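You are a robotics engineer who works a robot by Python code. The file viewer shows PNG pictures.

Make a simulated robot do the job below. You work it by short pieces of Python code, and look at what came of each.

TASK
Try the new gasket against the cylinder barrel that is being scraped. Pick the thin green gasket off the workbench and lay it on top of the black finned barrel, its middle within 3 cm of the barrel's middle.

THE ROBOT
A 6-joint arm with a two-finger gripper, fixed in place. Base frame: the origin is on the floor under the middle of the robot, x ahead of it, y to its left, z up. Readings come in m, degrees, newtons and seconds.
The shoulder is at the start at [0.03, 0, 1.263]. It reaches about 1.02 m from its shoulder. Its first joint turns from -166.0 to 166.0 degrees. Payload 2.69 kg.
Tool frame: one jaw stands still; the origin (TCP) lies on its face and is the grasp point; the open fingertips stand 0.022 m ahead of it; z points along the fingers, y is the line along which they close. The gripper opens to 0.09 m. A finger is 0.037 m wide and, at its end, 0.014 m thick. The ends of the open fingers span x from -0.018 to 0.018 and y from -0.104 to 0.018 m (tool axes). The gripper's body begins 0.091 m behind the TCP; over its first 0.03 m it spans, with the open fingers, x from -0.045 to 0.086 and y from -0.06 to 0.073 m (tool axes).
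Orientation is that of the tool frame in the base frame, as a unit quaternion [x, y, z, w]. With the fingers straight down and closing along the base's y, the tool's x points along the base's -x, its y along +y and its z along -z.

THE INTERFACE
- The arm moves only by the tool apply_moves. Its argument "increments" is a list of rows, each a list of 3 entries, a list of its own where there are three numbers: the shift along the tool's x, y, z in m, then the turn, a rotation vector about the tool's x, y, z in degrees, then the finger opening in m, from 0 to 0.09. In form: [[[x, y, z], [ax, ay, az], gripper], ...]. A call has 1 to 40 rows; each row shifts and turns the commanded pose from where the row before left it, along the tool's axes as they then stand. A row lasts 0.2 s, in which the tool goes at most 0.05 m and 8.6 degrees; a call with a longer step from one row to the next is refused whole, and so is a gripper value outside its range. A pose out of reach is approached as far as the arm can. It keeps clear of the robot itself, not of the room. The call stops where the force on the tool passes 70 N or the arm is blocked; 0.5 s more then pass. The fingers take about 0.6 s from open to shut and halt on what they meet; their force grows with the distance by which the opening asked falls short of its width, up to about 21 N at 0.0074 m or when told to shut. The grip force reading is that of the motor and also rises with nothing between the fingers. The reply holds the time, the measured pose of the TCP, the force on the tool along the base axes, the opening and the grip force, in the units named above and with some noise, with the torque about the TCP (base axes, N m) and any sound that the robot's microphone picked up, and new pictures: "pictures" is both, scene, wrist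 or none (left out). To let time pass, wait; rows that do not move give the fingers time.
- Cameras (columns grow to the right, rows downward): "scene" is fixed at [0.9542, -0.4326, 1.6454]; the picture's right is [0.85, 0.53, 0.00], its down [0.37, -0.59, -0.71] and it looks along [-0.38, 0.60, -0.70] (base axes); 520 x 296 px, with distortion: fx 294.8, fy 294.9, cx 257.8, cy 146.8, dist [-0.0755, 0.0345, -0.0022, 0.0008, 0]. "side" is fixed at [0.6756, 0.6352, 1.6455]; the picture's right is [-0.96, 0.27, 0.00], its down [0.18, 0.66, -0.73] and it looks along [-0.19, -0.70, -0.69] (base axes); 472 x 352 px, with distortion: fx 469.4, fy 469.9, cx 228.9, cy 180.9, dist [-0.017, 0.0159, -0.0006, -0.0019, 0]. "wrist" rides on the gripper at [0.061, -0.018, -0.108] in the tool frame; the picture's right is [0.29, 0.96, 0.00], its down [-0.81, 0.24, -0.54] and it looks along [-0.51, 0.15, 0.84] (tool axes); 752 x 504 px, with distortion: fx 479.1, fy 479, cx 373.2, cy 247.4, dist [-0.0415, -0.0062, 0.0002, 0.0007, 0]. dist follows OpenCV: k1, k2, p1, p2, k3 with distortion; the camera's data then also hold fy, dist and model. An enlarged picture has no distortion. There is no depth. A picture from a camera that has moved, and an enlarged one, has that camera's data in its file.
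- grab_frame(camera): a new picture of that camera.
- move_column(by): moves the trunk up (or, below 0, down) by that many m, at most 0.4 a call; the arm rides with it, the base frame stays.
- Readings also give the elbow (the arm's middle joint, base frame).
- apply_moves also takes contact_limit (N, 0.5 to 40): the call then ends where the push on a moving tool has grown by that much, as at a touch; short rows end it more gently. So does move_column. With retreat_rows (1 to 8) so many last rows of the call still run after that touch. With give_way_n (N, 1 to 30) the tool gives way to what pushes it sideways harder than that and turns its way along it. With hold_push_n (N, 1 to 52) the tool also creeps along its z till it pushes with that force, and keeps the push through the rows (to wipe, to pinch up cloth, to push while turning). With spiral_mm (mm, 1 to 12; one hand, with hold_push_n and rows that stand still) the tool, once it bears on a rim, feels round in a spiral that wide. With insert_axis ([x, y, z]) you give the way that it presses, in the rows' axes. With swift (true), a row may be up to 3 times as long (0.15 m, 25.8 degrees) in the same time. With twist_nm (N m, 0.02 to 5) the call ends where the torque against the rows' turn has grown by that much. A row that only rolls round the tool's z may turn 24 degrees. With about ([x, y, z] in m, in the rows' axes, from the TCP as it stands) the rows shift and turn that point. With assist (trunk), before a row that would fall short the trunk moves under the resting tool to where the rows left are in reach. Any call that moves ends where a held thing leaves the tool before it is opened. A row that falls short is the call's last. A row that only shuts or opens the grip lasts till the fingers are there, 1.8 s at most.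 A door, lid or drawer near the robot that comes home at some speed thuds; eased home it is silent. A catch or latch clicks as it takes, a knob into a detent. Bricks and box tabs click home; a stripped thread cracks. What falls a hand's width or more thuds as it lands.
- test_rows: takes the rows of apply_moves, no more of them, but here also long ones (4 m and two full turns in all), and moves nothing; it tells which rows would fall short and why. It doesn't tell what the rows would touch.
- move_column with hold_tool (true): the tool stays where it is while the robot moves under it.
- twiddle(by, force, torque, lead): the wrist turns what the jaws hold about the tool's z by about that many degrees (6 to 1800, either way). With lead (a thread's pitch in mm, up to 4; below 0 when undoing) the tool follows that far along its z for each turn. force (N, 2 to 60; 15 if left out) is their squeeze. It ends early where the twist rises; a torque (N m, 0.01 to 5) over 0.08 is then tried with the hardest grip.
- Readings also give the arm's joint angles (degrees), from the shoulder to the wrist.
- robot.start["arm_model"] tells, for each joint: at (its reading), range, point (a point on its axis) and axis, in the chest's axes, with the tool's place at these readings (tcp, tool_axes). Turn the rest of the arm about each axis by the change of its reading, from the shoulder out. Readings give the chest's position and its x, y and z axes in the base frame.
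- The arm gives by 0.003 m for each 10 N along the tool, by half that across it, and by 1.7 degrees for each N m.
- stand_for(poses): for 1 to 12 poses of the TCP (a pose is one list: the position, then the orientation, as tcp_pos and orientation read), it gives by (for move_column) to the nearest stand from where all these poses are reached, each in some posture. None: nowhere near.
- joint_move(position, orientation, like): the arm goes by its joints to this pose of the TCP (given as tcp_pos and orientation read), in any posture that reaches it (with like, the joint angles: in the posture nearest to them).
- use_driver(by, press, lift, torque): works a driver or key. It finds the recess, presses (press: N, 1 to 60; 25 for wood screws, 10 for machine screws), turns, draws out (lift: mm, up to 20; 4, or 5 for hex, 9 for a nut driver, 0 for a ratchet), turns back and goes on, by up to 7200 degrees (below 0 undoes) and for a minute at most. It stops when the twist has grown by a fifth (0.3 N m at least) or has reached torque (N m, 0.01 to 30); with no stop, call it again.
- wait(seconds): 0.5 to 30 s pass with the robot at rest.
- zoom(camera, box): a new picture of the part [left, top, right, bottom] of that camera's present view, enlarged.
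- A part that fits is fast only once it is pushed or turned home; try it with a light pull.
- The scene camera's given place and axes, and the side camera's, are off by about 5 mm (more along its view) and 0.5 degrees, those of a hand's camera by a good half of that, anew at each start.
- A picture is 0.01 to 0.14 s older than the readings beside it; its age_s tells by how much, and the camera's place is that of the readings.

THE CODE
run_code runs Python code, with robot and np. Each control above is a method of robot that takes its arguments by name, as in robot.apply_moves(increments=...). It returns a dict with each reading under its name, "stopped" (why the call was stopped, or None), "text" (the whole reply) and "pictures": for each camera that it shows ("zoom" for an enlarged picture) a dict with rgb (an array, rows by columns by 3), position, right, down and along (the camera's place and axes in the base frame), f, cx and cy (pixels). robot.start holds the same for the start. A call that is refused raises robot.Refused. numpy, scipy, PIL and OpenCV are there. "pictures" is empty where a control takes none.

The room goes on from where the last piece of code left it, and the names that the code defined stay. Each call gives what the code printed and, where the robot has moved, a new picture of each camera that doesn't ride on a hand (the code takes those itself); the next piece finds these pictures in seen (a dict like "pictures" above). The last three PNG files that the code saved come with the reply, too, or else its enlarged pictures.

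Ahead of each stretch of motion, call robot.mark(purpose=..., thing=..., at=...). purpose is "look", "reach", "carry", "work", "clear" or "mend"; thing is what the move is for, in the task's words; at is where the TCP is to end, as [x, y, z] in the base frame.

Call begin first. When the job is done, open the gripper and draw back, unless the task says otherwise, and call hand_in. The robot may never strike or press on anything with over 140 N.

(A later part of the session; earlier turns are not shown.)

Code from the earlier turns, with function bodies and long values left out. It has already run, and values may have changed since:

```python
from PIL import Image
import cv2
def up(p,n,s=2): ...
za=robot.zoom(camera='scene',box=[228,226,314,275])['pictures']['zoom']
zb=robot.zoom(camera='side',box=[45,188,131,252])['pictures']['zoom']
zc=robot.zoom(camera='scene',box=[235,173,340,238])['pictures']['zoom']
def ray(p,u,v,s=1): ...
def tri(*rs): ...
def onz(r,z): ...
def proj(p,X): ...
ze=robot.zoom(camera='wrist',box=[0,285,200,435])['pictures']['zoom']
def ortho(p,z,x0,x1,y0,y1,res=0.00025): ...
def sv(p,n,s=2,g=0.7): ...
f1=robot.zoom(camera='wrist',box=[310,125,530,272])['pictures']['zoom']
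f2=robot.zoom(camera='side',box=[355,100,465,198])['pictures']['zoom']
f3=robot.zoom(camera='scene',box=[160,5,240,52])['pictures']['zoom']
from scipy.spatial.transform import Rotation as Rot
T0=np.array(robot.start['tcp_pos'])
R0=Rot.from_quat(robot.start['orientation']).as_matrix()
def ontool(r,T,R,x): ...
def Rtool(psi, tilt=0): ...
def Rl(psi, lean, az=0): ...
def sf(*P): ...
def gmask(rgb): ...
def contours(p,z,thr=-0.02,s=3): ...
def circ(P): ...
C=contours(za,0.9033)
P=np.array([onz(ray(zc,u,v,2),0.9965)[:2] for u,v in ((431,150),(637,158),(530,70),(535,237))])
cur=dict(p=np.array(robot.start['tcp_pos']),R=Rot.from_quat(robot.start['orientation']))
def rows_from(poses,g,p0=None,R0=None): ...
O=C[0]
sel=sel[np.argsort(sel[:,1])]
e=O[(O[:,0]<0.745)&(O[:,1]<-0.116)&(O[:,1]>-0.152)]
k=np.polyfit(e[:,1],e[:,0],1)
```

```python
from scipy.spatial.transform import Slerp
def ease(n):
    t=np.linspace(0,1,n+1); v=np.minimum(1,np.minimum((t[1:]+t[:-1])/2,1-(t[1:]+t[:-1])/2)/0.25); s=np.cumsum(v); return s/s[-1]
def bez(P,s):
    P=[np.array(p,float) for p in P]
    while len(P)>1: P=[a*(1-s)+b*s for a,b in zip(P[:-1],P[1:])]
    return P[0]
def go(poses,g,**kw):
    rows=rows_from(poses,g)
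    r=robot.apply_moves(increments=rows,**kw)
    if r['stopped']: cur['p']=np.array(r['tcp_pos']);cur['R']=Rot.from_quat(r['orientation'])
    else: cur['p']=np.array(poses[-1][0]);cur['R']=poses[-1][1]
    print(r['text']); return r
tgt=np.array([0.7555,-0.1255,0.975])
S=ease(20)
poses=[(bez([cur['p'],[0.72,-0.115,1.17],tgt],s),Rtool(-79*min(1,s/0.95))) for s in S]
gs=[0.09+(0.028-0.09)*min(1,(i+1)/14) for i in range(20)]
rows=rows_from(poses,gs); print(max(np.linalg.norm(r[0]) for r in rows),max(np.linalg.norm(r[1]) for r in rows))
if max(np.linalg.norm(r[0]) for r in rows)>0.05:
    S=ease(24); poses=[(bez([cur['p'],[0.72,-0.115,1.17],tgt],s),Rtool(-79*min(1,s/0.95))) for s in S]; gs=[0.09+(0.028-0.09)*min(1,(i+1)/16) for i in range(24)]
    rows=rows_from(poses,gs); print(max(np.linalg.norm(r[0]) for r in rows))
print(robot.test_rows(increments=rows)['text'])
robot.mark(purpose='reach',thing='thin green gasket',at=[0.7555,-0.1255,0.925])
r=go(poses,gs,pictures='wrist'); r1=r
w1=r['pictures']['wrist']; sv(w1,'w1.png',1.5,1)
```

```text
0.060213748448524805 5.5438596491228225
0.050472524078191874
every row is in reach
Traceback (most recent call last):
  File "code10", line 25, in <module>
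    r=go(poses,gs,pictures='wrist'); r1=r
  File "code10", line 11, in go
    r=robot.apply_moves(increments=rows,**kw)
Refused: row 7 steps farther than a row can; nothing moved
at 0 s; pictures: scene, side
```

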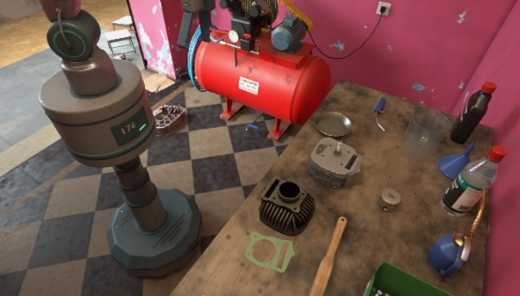

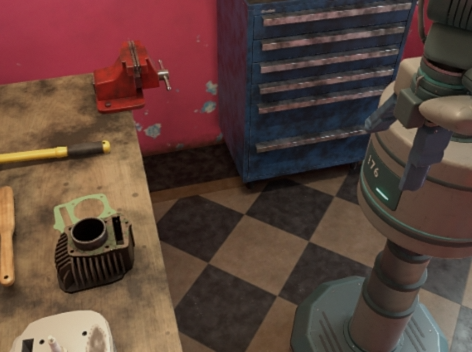

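```python
S=ease(26); poses=[(bez([cur['p'],[0.72,-0.115,1.17],tgt],s),Rtool(-79*min(1,s/0.95))) for s in S]; gs=[0.09+(0.028-0.09)*min(1,(i+1)/16) for i in range(26)]
robot.mark(purpose='reach',thing='thin green gasket',at=[0.7555,-0.1255,0.925])
r=go(poses,gs,pictures='wrist'); r1=r
w1=robot.grab_frame(camera='wrist')['pictures']['wrist']; sv(w1,'w1.png',1.5,1)
print(proj(seen['scene'],tgt),proj(seen['side'],tgt))
u,v=proj(seen['scene'],tgt)[0]; s1=robot.zoom(camera='scene',box=[int(u-55),int(v-35),int(u+55),int(v+27)])['pictures']['zoom']; sv(s1,'s1.png',2.5,0.6)
u,v=proj(seen['side'],tgt)[0]; d1=robot.zoom(camera='side',box=[int(u-45),int(v-45),int(u+45),int(v+22)])['pictures']['zoom']; sv(d1,'d1.png',2.5,0.6)
```

```text
t: 6.2
tcp_pos: [0.7545, -0.1254, 0.9765]
orientation: [0.636, 0.772, -0.001, -0.002]
contact_force: [-0.5, 0.8, 0.2]
moment: [-0.02, -0.02, 0.0]
gripper_width: 0.028
grip_force: 0.1
joint angles: [9.9, 67.8, 0.0, 53.7, 0.1, 58.4, 69.0]
elbow: [0.4167, -0.0671, 1.3796]
joints allow a turn about the tool's z of: [100.0, -240.0]
trunk travel left (down, up): [-0.332, 0.208]
chest position: [0.0053, 0.0, 1.2606]
chest axes: [[1.0, 0.0, -0.0043], [0.0, 1.0, 0.0006], [0.0043, -0.0006, 1.0]]
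[[256.0274 234.5285]] [[ 95.1531 180.685 ]]
at 6 s; pictures: scene, side, w1.png, s1.png, d1.png
```

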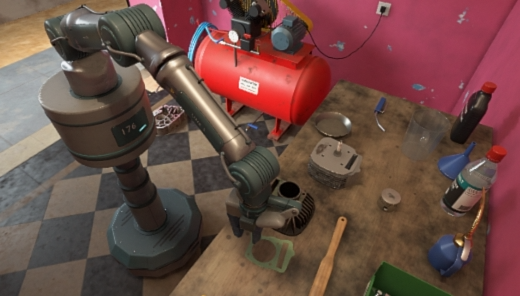

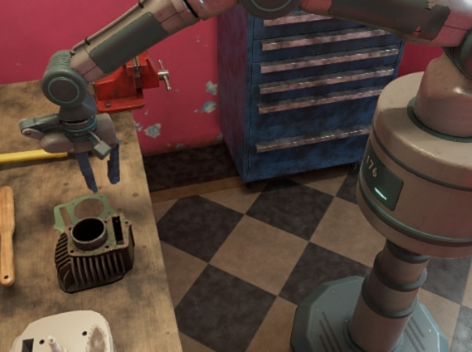

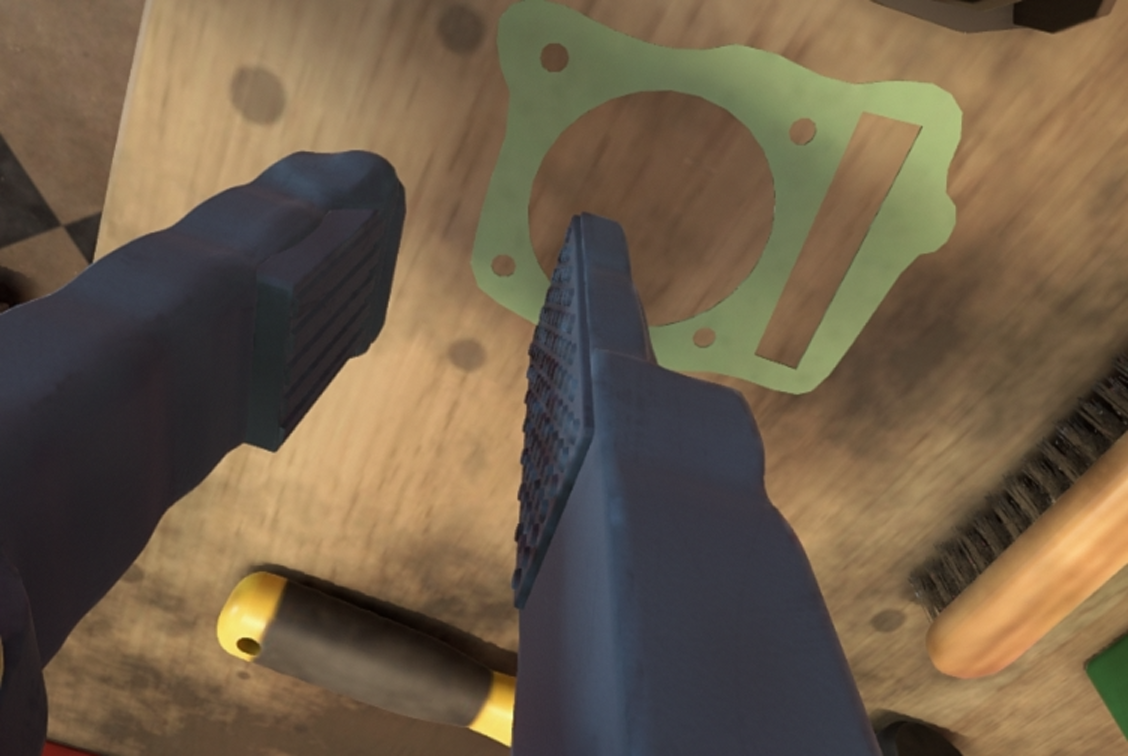

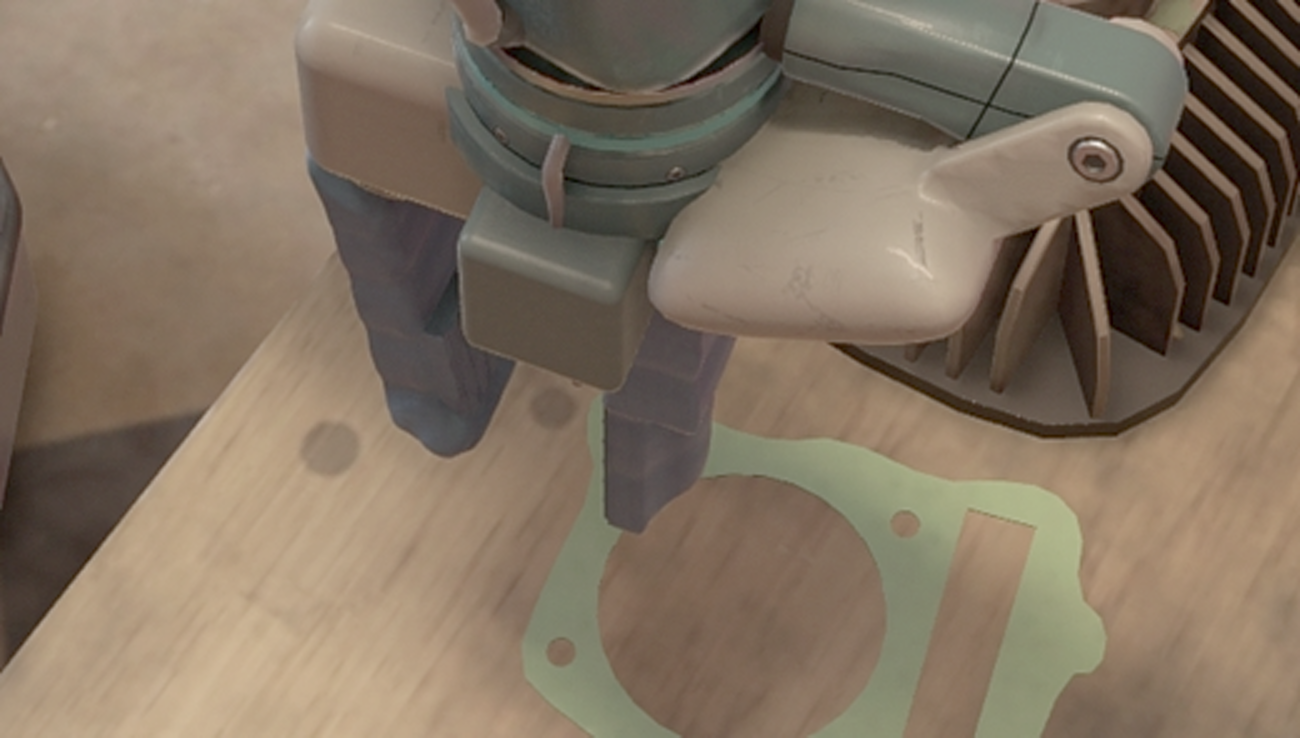

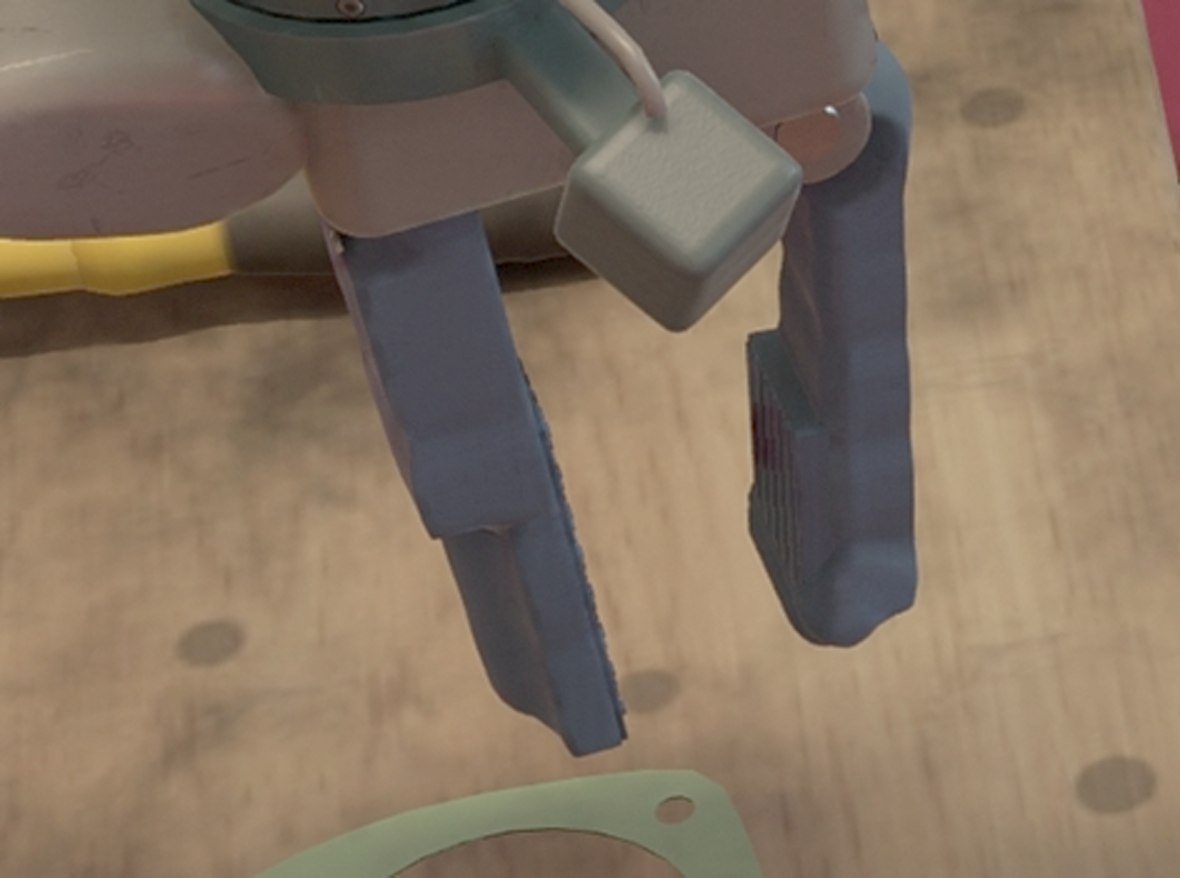

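```python
T1=np.array(r1['tcp_pos']);R1=Rot.from_quat(r1['orientation']).as_matrix()
for n,uv,x in (('fix pad',(628,741),.0145),('fixout',(577,756),.0145),('m1',(845,646),.017),('m0',(803,632),.017),('m2',(880,622),.017),('m3',(914,600),.017),('padbot',(800,585),.016),('padtop',(795,432),.016),('pivot',(825,135),.022)):
    print(n,ontool(ray(d1,*uv,2.5),T1,R1,x))
Cw=contours(w1,0.9033)
for c in Cw[:8]: print(len(c),circ(c))
for uv in ((150,0),(128,130),(103,240),(143,0),(120,130),(97,240)): print('edge',onz(ray(w1,*uv,1.5),0.9027))
print('hammer',onz(ray(w1,265,572,1.5),0.91),onz(ray(w1,510,650,1.5),0.91),'brush',onz(ray(w1,912,580,1.5),0.903),onz(ray(w1,1120,360,1.5),0.903))
sc=robot.start['pictures']['scene']; sd=robot.start['pictures']['side']
Image.fromarray(np.hstack([ortho(sd,0.903,0.58,0.98,-0.42,0.12,0.0007),ortho(w1,0.903,0.58,0.98,-0.42,0.12,0.0007)])).save('o2.png')
e1=robot.zoom(camera='side',box=[110,150,200,230])['pictures']['zoom']; sv(e1,'e1.png',2,0.7)
m1=robot.zoom(camera='wrist',box=[140,80,440,310])['pictures']['zoom']; sv(m1,'m1.png',1.5,0.6)
```

```text
fix pad [0.0145 0.0028 0.0196]
fixout [0.0145 0.011  0.0193]
m1 [ 0.017  -0.0334  0.012 ]
m0 [ 0.017  -0.0275  0.0064]
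m2 [ 0.017  -0.0396  0.0093]
m3 [ 0.017  -0.0456  0.007 ]
padbot [ 0.016  -0.0289 -0.0025]
padtop [ 0.016  -0.0336 -0.0331]
pivot [ 0.022  -0.0471 -0.0917]
2844 (array([ 0.8629, -0.186 ]), np.float64(0.11466020205122651), np.float64(0.043052806717992644))
2440 (array([ 0.6716, -0.2008]), np.float64(0.04926936713679525), np.float64(0.016134299955844644))
887 (array([ 0.7785, -0.1182]), np.float64(0.030835788895821635), np.float64(0.00698936097436918))
582 (array([ 0.8238, -0.102 ]), np.float64(0.02497683993130248), np.float64(0.010129343901776324))
224 (array([ 1.0712, -0.1953]), np.float64(0.028477440656375513), np.float64(0.011007735221981707))
293 (array([ 0.6879, -0.2076]), np.float64(0.0104107233617191), np.float64(0.0035508797763559685))
299 (array([ 0.7026, -0.1686]), np.float64(0.015263687314592293), np.float64(0.005274732066934352))
177 (array([ 0.6309, -0.284 ]), np.float64(0.007705270492090329), np.float64(0.002639692704829577))
edge [ 0.6481 -0.1259  0.9027]
edge [ 0.6493 -0.1582  0.9027]
edge [ 0.6486 -0.1914  0.9027]
edge [ 0.6466 -0.1266  0.9027]
edge [ 0.6475 -0.1592  0.9027]
edge [ 0.6471 -0.1922  0.9027]
hammer [ 0.7229 -0.2884  0.91  ] [ 0.817  -0.2864  0.91  ] brush [ 0.9343 -0.1908  0.903 ] [ 0.9245 -0.0887  0.903 ]
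at 6 s; pictures: o2.png, e1.png, m1.png
```

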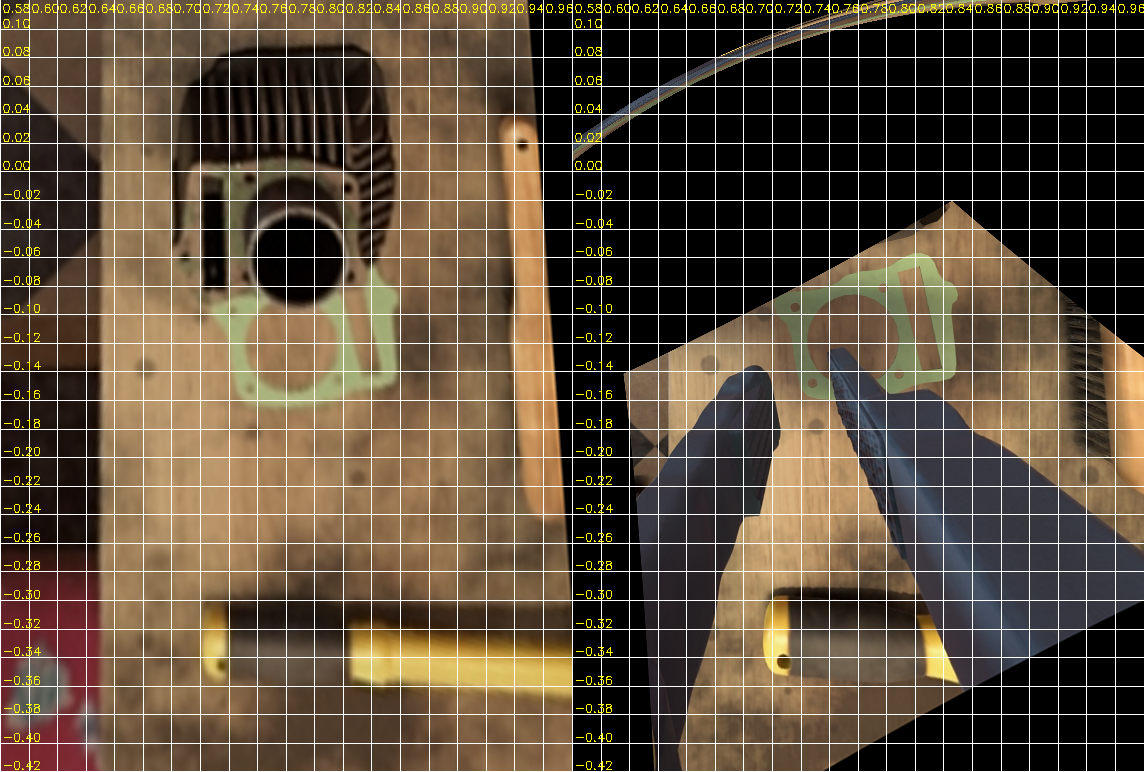

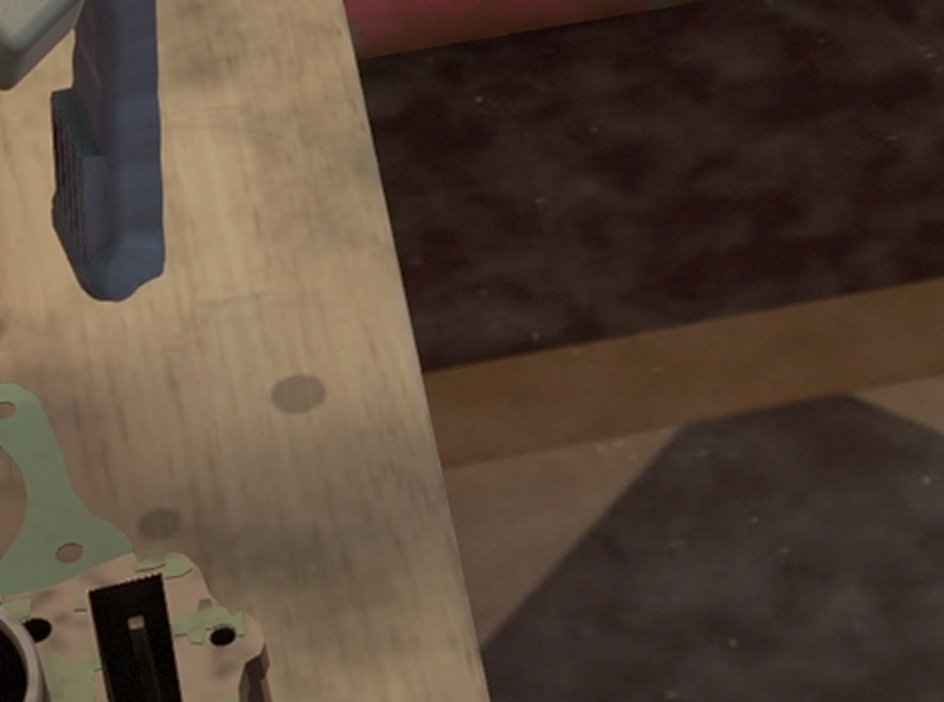

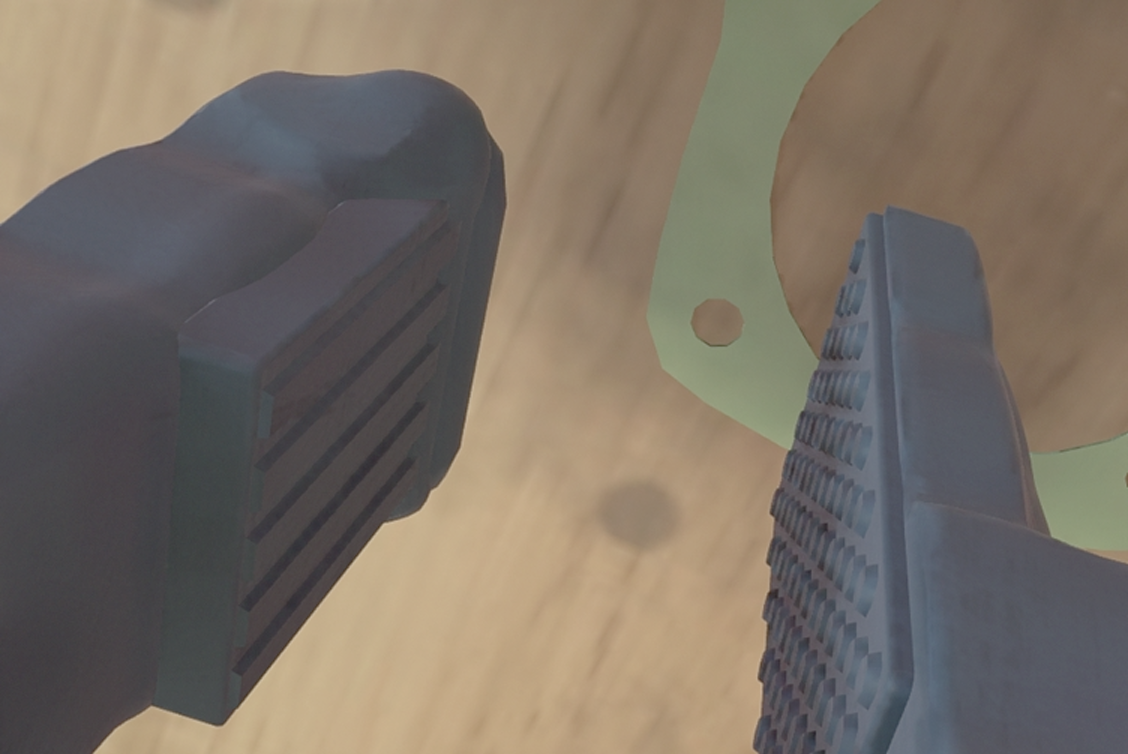

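```python
from scipy.optimize import least_squares
# observations: (camera kind, picture, scale, name, u, v, tool pose or None)
obs=[]
def add(kind,p,s,d,TR=None):
    for n,(u,v) in d.items(): obs.append((kind,p,n,(u+.5)/s-.5,(v+.5)/s-.5,TR,1.5/s))
add('scene',za,2,dict(h1=(336,120),h2=(253,336),h3=(507,456),h4=(598,208),s1=(579,488),s2=(639,516),s3=(660,192),s4=(729,211),k1=(244,91),k2=(185,461),k3=(21,131)))
add('side',zb,2,dict(h1=(703,274),h2=(620,97),h3=(309,177),s1=(226,201),s2=(151,221),k1=(816,238),b0=(895,378),b1=(661,371),b3=(297,692),b4=(682,645),l1=(820,301),l2=(727,322),l3=(871,617),l4=(783,625)))
add('side',e1,2,dict(k3=(298,393),k1=(159,523)))
add('scene',zc,2,dict(b0=(307,143),b1=(397,225),b3=(662,187),l1=(303,207),l2=(349,227),l3=(416,48),l4=(452,67)))
add('wrist',ze,1.5,dict(b0=(293,305),b1=(247,415),b4=(537,473),l1=(188,319),l2=(200,371),l3=(545,384),l4=(540,426),h1=(27,112),h4=(117,303)))
add('wrist',w1,1.5,dict(h1=(554,57),h2=(503,265),h3=(704,338),h4=(803,131),s1=(755,354),s2=(796,368),s3=(864,112),s4=(921,126),k1=(461,28),k2=(466,354),k3=(258,94)))
add('wrist',f1,1.5,dict(Ap=(372,96),Bp=(528,122)),(T0,R0))
add('side',f2,2.5,dict(Am=(503,780),Bm=(530,815)),(T0,R0))
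add('scene',f3,2.5,dict(Am=(790,593),Bm=(820,578),Ap=(688,564)),(T0,R0))
add('side',d1,2.5,dict(Ap=(628,741),Bp=(577,756)),(T1,R1))
add('scene',s1,2.5,dict(Am=(606,523),Bm=(641,533)),(T1,R1))
names=sorted({o[2] for o in obs if o[5] is None})
def corr(p,c):
    M=np.array([p['right'],p['down'],p['along']]).T; M2=M@Rot.from_rotvec(c[3:]).as_matrix()
    q=dict(p); q['position']=p['position']+M@c[:3]; q['right'],q['down'],q['along']=M2.T; return q
kinds=['scene','side','wrist']
X0=np.array([tri(*[ray(o[1],o[3],o[4]) for o in obs if o[2]==n])[0] for n in names])
def unpack(x): return dict(zip(kinds,x[:18].reshape(3,6))),x[18:22],dict(zip(names,x[22:].reshape(-1,3)))
def res(x):
    cc,(w,ya,yb,zt),PX=unpack(x); out=[]
    for kind,p,n,u,v,TR,sg in obs:
        if TR is None: X=PX[n]
        else: X=TR[0]+TR[1]@np.array([w if n[1]=='p' else -w, ya if n[0]=='A' else yb, zt])
        d=np.linalg.norm(X-p['position']); s=np.hypot(sg,(0.0005 if TR is not None else 0.0002)*p['f']/d)
        out+=list((proj(corr(p,cc[kind]),X)[0]-[u,v])/s)
    for k in kinds:
        f=0.6 if k=='wrist' else 1
        out+=list(cc[k][:3]/(f*np.array([.003,.003,.006])))+list(cc[k][3:]/(f*np.radians(.35)))
    out+=[(w-.0155)/.003,(ya-.0007)/.0007,(yb-.009)/.003,(zt-.0218)/.0005]
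    zs=[PX[n][2] for n in names if n[0] in 'hs']; out+=list((np.array(zs)-np.mean(zs))/.0002)
    return np.array(out)
sol=least_squares(res,np.r_[np.zeros(18),.015,0,.009,.022,X0.ravel()],x_scale=0.001,loss='soft_l1')
CC,fp,PX=unpack(sol.x); print(np.std(sol.fun),fp)
for k in kinds: print(k,CC[k][:3],np.degrees(CC[k][3:]))
for n in names: print(n,PX[n])
```

```text
0.6095912703024191 [0.0156 0.0007 0.0087 0.0218]
scene [-0.0002  0.0013  0.0093] [-0.2013  0.2918 -0.0144]
side [-0.0004  0.0002  0.006 ] [-0.008   0.1114 -0.2717]
wrist [0.002  0.0023 0.001 ] [ 0.2106 -0.1057  0.1591]
b0 [0.7027 0.0076 0.9721]
b1 [ 0.7417 -0.0046  0.9721]
b3 [0.8044 0.0513 0.9724]
b4 [0.7431 0.0573 0.9718]
h1 [ 0.7388 -0.0958  0.9007]
h2 [ 0.7509 -0.1496  0.9007]
h3 [ 0.8124 -0.1429  0.9007]
h4 [ 0.8013 -0.0821  0.9006]
k1 [ 0.7166 -0.1004  0.9003]
k2 [ 0.7535 -0.1806  0.9   ]
k3 [ 0.6781 -0.1367  0.9004]
l1 [ 0.7136 -0.0143  0.9721]
l2 [ 0.7297 -0.0132  0.9723]
l3 [0.7124 0.0595 0.9718]
l4 [0.7265 0.0581 0.9723]
s1 [ 0.8288 -0.1406  0.9006]
s2 [ 0.8429 -0.1389  0.9006]
s3 [ 0.8116 -0.0712  0.9007]
s4 [ 0.8269 -0.067   0.9006]
at 6 s; pictures: none, as the robot has not moved
```

```python
ZB=0.900
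Cg=contours(corr(za,CC['scene']),0.9007)
hc,hr,_=circ(Cg[1]); print('hole',hc,hr)
sdir=((PX['s3']+PX['s4'])-(PX['s1']+PX['s2']))[:2]; phi0=np.degrees(np.arctan2(sdir[1],sdir[0]))-90; print('phi0',phi0)
def R2(a): a=np.radians(a); return np.array([[np.cos(a),-np.sin(a)],[np.sin(a),np.cos(a)]])
G=[(c-hc)@R2(phi0) for c in Cg[:7]]
GF={n:(PX[n][:2]-hc)@R2(phi0) for n in names if n[0] in 'hs'}; print(GF)
def am(c):
    m=cv2.moments((c*1000).astype(np.float32)); return m['m00'],np.array([m['m10'],m['m01']])/m['m00']/1000
A=[am(c) for c in G]; ar=A[0][0]-sum(a for a,_ in A[1:]); com=(A[0][0]*A[0][1]-sum(a*c for a,c in A[1:]))/ar
print('com',com,'hull com',A[0][1],'bbox',G[0].min(0),G[0].max(0))
def rigid(P,Q):
    P=np.array(P);Q=np.array(Q);a=P-P.mean(0);b=Q-Q.mean(0)
    th=np.degrees(np.arctan2((a[:,0]*b[:,1]-a[:,1]*b[:,0]).sum(),(a*b).sum())); t=Q.mean(0)-R2(th)@P.mean(0)
    return t,th,np.abs(P@R2(th).T+t-Q).max()
print('barrel pattern',rigid([GF[k] for k in ('h4','h3','h2','s4','s3','s2','s1')],[PX[k][:2] for k in ('b1','b4','b3','l1','l2','l3','l4')]))
zbc=corr(zb,CC['side']); zcc=corr(zc,CC['scene']); zec=corr(ze,CC['wrist'])
for z in (0.993,0.994,0.995):
    print(z,circ(np.array([onz(ray(zbc,u,v,2),z)[:2] for u,v in ((282,490),(671,432),(505,318),(445,602),(330,395),(620,345),(620,530),(330,572))]))[:2],
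     circ(np.array([onz(ray(zcc,u,v,2),z)[:2] for u,v in ((431,150),(637,158),(530,70),(535,237))]))[:2],
     circ(np.array([onz(ray(zec,u,v,1.5),z)[:2] for u,v in ((202,570),(501,630),(310,507),(400,694))]))[:2])
print('edge',[onz(ray(corr(w1,CC['wrist']),*uv,1.5),ZB) for uv in ((150,0),(143,0),(103,240),(97,240))],[onz(ray(corr(e1,CC['side']),*uv,2),ZB) for uv in ((345,0),(421,372),(491,700))])
```

```text
hole [ 0.7798 -0.1193] 0.032762149695580244
phi0 13.20821366853069
{'h1': array([-0.0346,  0.0323]), 'h2': array([-0.035 , -0.0229]), 'h3': array([ 0.0264, -0.0304]), 'h4': array([0.0294, 0.0313]), 's1': array([ 0.0428, -0.0319]), 's2': array([ 0.057 , -0.0335]), 's3': array([0.0419, 0.0395]), 's4': array([0.0578, 0.0402])}
com [0.0179 0.0041] hull com [0.0152 0.0027] bbox [-0.049  -0.0439] [0.0796 0.05  ]
barrel pattern (array([0.7703, 0.0275]), np.float64(-178.35611395394292), np.float64(0.0001950218750462751))
0.993 (array([0.7702, 0.0266]), np.float64(0.030978029694545217)) (array([0.77  , 0.0278]), np.float64(0.031243639291152307)) (array([0.7717, 0.0274]), np.float64(0.031771564574623185))
0.994 (array([0.7701, 0.0275]), np.float64(0.030930242822005297)) (array([0.7703, 0.0271]), np.float64(0.031195197313242475)) (array([0.7702, 0.028 ]), np.float64(0.031679572947066414))
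0.995 (array([0.7699, 0.0285]), np.float64(0.030882455949469794)) (array([0.7706, 0.0263]), np.float64(0.031146755335322074)) (array([0.7687, 0.0287]), np.float64(0.03158758131948895))
edge [array([ 0.6492, -0.1272,  0.9   ]), array([ 0.6477, -0.1279,  0.9   ]), array([ 0.6496, -0.1937,  0.9   ]), array([ 0.6481, -0.1945,  0.9   ])] [array([ 0.6462, -0.2906,  0.9   ]), array([ 0.647 , -0.1367,  0.9   ]), array([ 0.6469, -0.0228,  0.9   ])]
at 6 s; pictures: none, as the robot has not moved
```

```python
from scipy.optimize import minimize
XE=0.647; SP=np.array([0.7703,0.0275]); PHB=181.64
slot=np.array([GF['s1'],GF['s2'],GF['s4'],GF['s3']])  # ccw
def sm(t): t=np.clip(t,0,1); return t*t*(3-2*t)
def plan(n=200,fy=-0.004,phi1=142,play=20,xend=0.656,yend=-0.15):
    fg=np.array([0.0490,fy])-com; c0=hc+R2(phi0)@com
    c1=np.array([xend-(R2(phi1)@fg)[0],yend]); out=[]
    for t in np.linspace(0,1,n+1):
        ph=phi0+(phi1-phi0)*sm((t-0.1)/0.9)
        c=bez([c0,c0+[-0.07,-0.045],c1+[0.04,-0.015],c1],t)
        f=c+R2(ph)@fg; out.append([f[0],f[1],ph+play*sm(t/0.45)])
    return np.array(out)
def simul(F,mu,rho=0.05,hw=0.0156,th=0.002,c=None,ph=None):
    c=(hc+R2(phi0)@com) if c is None else c.copy(); ph=phi0 if ph is None else ph; hist=[]
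    loc=np.array([[0,hw],[0,-hw],[th,hw],[th,-hw]]); Minv=np.array([1,1,1/rho**2])
    for f0,f1_ in zip(F[:-1],F[1:]):
        P0=f0[:2]+loc@R2(f0[2]).T; P1=f1_[:2]+loc@R2(f1_[2]).T; W=c+(slot-com)@R2(ph).T; cs=[]
        for i in range(4):
            t=W[(i+1)%4]-W[i]; t/=np.linalg.norm(t); n=np.array([t[1],-t[0]])
            for p0,p1 in zip(P0,P1):
                gap=(W[i]-p0)@n
                if gap<0.003:
                    r=p0-c; cs.append([np.r_[n,r[0]*n[1]-r[1]*n[0]],np.r_[t,r[0]*t[1]-r[1]*t[0]],(p1-p0)@n-gap,(p1-p0)@t,0.,0.])
        v=np.zeros(3)
        for it in range(60):
            for k in cs:
                Jn,Jt,bn,bt,ln,lt=k
                l2=max(0,ln+(bn-Jn@v)/(Jn@(Minv*Jn))); v+=Minv*Jn*(l2-ln); k[4]=l2
                t2=np.clip(lt+(bt-Jt@v)/(Jt@(Minv*Jt)),-mu*l2,mu*l2); v+=Minv*Jt*(t2-lt); k[5]=t2
        c=c+v[:2]; ph+=np.degrees(v[2]); hist.append([*c,ph])
    return np.array(hist)
F=plan()
ims=[]
for mu in (0.3,1.0):
    H=simul(F,mu); im=np.full((600,600,3),255,np.uint8)
    px=lambda P:np.int32(np.c_[(P[:,0]-0.59)*2000,(0.0-P[:,1])*2000])
    ymax=max(((G[0]-com)@R2(h[2]).T+h[:2])[:,1].max() for h in H); ymin=min(((G[0]-com)@R2(h[2]).T+h[:2])[:,1].min() for h in H)
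    for i in list(range(0,200,40))+[199]:
        h=H[i]; cv2.polylines(im,[px((g-com)@R2(h[2]).T+h[:2]) for g in G[:3]],True,(0,150,0) if i==199 else (180,200,180),1)
        f=F[i+1]; cv2.polylines(im,[px(f[:2]+np.array([[0,.0156],[0,-.0156]])@R2(f[2]).T)],False,(0,0,255),2)
    cv2.polylines(im,[px(F[:,:2])],False,(255,0,0)); cv2.polylines(im,[px(np.array([[XE,0],[XE,-.3]])),px(np.array([[.715,-.051],[.83,-.051]]))],False,(0,0,0))
    print(mu,H[-1],ymax,ymin,'overhang',XE-((G[0]-com)@R2(H[-1,2]).T+H[-1,:2])[:,0].min()); ims.append(im)
Image.fromarray(np.hstack(ims)).save('sim.png'); print(F[::20])
```

```text
0.3 [  0.6758  -0.1498 139.6899] -0.05766102715984695 -0.23204673207099197 overhang 0.034726103365812944
1.0 [  0.6751  -0.151  140.3655] -0.05766102715984695 -0.2318422882493203 overhang 0.035395158386513526
[[  0.8284  -0.112   13.2082]
 [  0.8091  -0.1244  15.7322]
 [  0.7928  -0.1323  25.9651]
 [  0.7779  -0.134   44.2766]
 [  0.7623  -0.1316  65.9128]
 [  0.7443  -0.1277  86.9156]
 [  0.7242  -0.1249 108.2926]
 [  0.7038  -0.1247 128.6095]
 [  0.6851  -0.1261 145.7464]
 [  0.6692  -0.1268 157.5833]
 [  0.656   -0.1245 162.    ]]
at 6 s; pictures: sim.png
```

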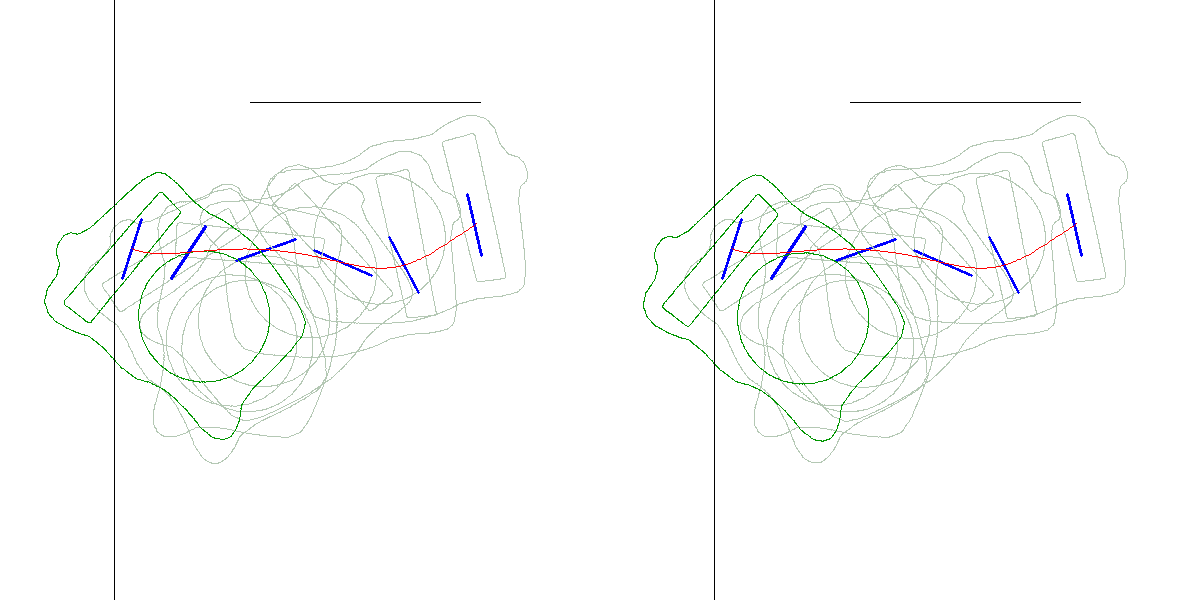

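```python
TIP=np.array([0,0.0005,0.022])
def fpose(x,y,az,z=ZB,lean=20):
    R=Rl(az-90,lean,az); return np.array([x,y,z])-R.apply(TIP),R
F=plan(xend=0.659)
pA,RA=fpose(*F[0],z=ZB+0.006)
sl=Slerp([0,1],Rot.concatenate([cur['R'],RA]))
S=ease(9); poses=[(bez([cur['p'],pA+[-0.005,0,0.035],pA],s),sl(min(1,s/0.9))) for s in S]
gs=[max(0.003,0.028-0.00625*(i+1)) for i in range(9)]
print(robot.test_rows(increments=rows_from(poses+[fpose(*f) for f in F[::10]],0.003))['text'])
robot.mark(purpose='reach',thing='thin green gasket',at=[float(a) for a in fpose(*F[0])[0]])
r=go(poses,gs); print(pA,RA.as_quat())
def tip(r): return np.array(r['tcp_pos'])+Rot.from_quat(r['orientation']).apply(TIP)
print('tip',tip(r),F[0])
w2=robot.grab_frame(camera='wrist')['pictures']['wrist']; sv(w2,'w2.png',1.5,0.8)
```

```text
every row is in reach
t: 8.7
tcp_pos: [0.8208, -0.1152, 0.928]
orientation: [0.614, 0.77, 0.139, 0.106]
contact_force: [0.4, 0.2, 0.2]
moment: [-0.01, -0.01, 0.02]
gripper_width: 0.0028
grip_force: 0.1
joint angles: [10.7, 71.8, 0.0, 56.0, 14.6, 34.5, 55.5]
elbow: [0.4198, -0.0734, 1.3529]
joints allow a turn about the tool's z of: [110.0, -230.0]
trunk travel left (down, up): [-0.332, 0.208]
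chest position: [0.0055, -0.0001, 1.2606]
chest axes: [[1.0, 0.0, -0.0044], [0.0, 1.0, 0.0007], [0.0044, -0.0007, 1.0]]
[ 0.8206 -0.1138  0.9265] [0.6117 0.7718 0.1361 0.1079]
tip [ 0.8286 -0.1133  0.9075] [ 0.8284 -0.112  13.2082]
at 9 s; pictures: scene, side, w2.png
```

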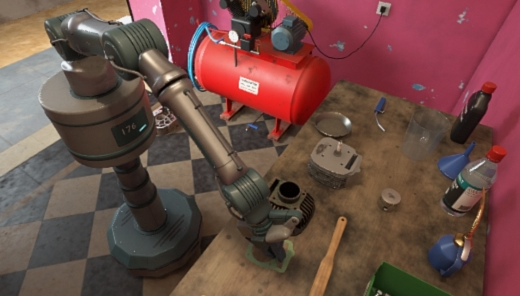

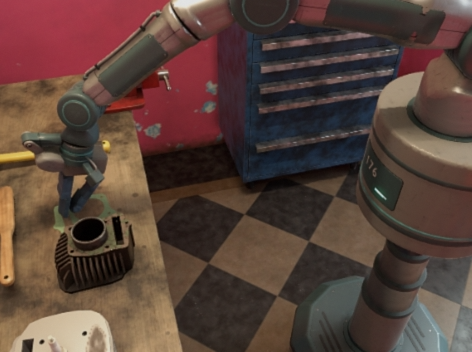

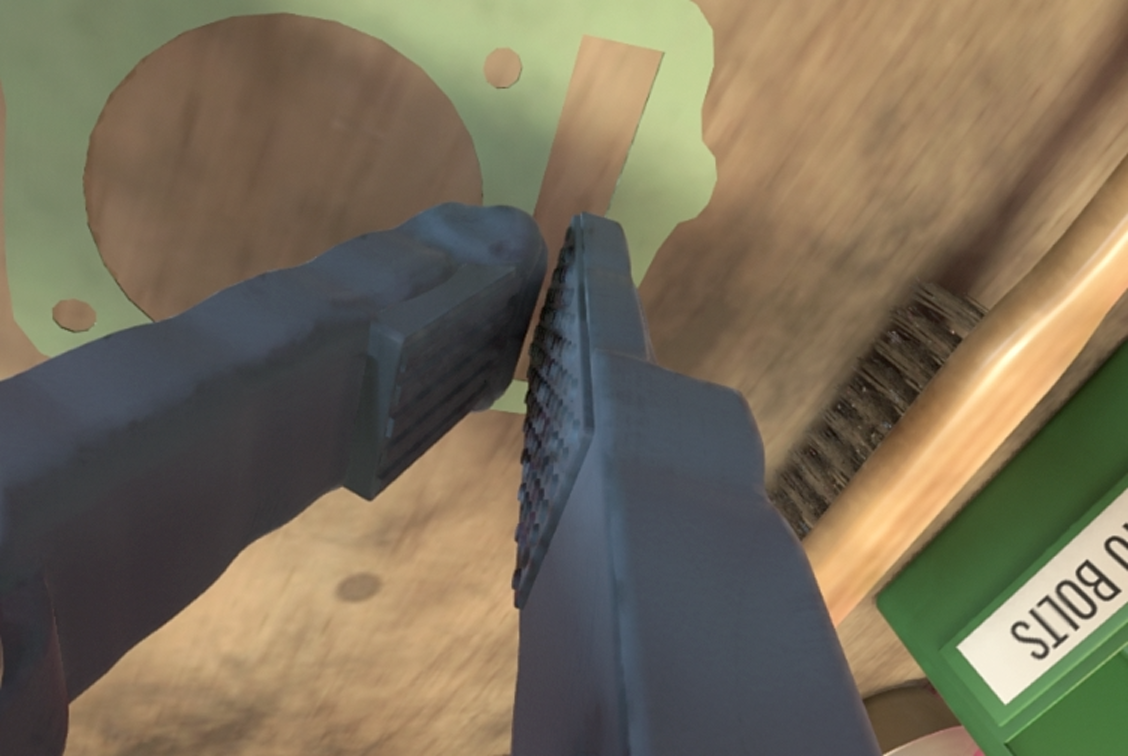

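```python
wc=corr(w2,CC['wrist'])
for n,uv in dict(h4=(503,68),s3=(583,35),s4=(663,52),h2=(74,315)).items(): print(n,onz(ray(wc,*uv,1.5),0.9007)-PX[n])
poses=[(cur['p']+[0,0,-0.0013*(i+1)],cur['R']) for i in range(10)]
r=go(poses,0.003,contact_limit=2.5); print('tip',tip(r))
w3=robot.zoom(camera='wrist',box=[250,10,550,290])['pictures']['zoom']; sv(w3,'w3.png',1.5,0.8)
d3=robot.zoom(camera='side',box=[35,185,115,245])['pictures']['zoom']; sv(d3,'d3.png',2,0.6)
```

```text
h4 [-0.0006  0.0009  0.0001]
s3 [-0.0007  0.0009  0.    ]
s4 [-0.0007  0.001   0.0001]
h2 [-0.0007  0.001   0.    ]
t: 10.8
tcp_pos: [0.8215, -0.1151, 0.9208]
orientation: [0.614, 0.77, 0.139, 0.106]
contact_force: [-0.5, 0.6, -0.1]
moment: [-0.01, -0.03, -0.03]
gripper_width: 0.0028
grip_force: 0.0
joint angles: [10.7, 72.4, 0.0, 55.6, 14.7, 34.2, 55.4]
elbow: [0.4212, -0.0741, 1.3463]
joints allow a turn about the tool's z of: [110.0, -230.0]
trunk travel left (down, up): [-0.332, 0.208]
chest position: [0.0054, -0.0001, 1.2606]
chest axes: [[1.0, 0.0, -0.0044], [0.0, 1.0, 0.0007], [0.0044, -0.0007, 1.0]]
stopped in row 8: the force on the tool changed by as much as was asked; the commanded pose now lies on the row's line, as far along as the tool got
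tip [ 0.8293 -0.1132  0.9003]
at 11 s; pictures: scene, side, w3.png, d3.png
```

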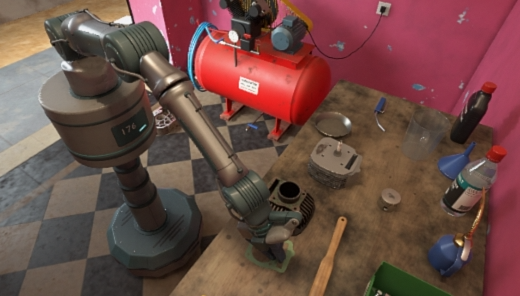

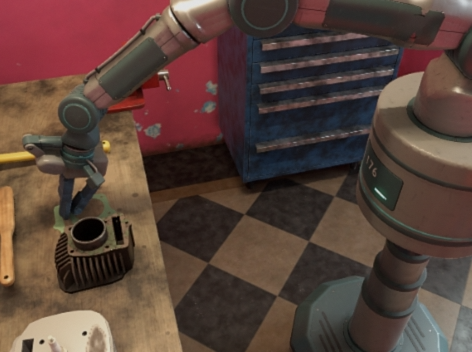

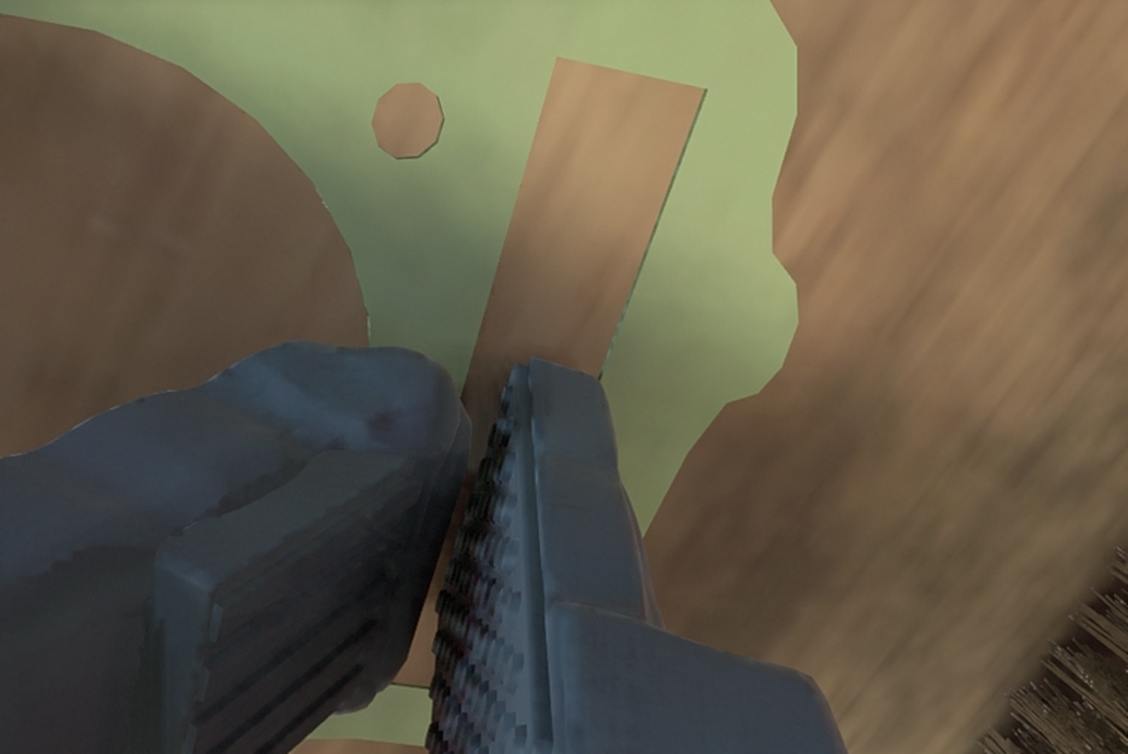

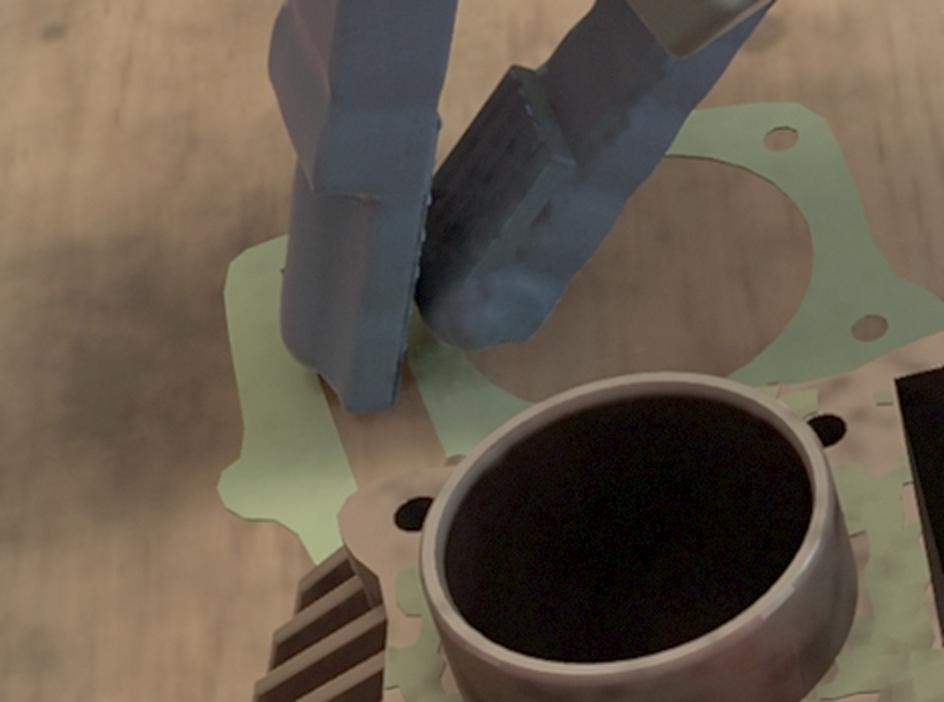

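```python
cur['p'],cur['R']=fpose(*F[0])
robot.mark(purpose='work',thing='thin green gasket',at=[float(a) for a in fpose(*F[-1])[0]])
idx=[0,0,2,6,11,17,23,29,35,41,47,53,59,64,68,70]
r=go([fpose(*F[i]) for i in idx],0.003,hold_push_n=3); print('tip',tip(r),F[70])
w4=robot.grab_frame(camera='wrist')['pictures']['wrist']; sv(w4,'w4.png',1.5,0.8)
d4=robot.zoom(camera='side',box=[45,160,155,245])['pictures']['zoom']; sv(d4,'d4.png',2,0.6)
print(simul(F[:71],1.0)[-1])
```

```text
t: 14.3
tcp_pos: [0.7681, -0.1409, 0.9209]
orientation: [0.301, 0.937, 0.169, 0.054]
contact_force: [3.9, -0.4, 6.3]
moment: [0.12, -0.01, -0.07]
gripper_width: 0.0028
grip_force: 0.0
joint angles: [16.8, 72.5, 0.0, 55.6, 26.3, 48.0, 1.5]
elbow: [0.4132, -0.1159, 1.346]
joints allow a turn about the tool's z of: [170.0, -170.0]
trunk travel left (down, up): [-0.332, 0.208]
chest position: [0.0042, -0.0005, 1.2625]
chest axes: [[1.0, -0.0001, -0.0039], [0.0001, 1.0, 0.001], [0.0039, -0.001, 1.0]]
tip [ 0.7728 -0.1343  0.9005] [ 0.7712 -0.1332 54.9762]
[ 0.7401 -0.1412 30.3328]
at 14 s; pictures: scene, side, w4.png, d4.png
```

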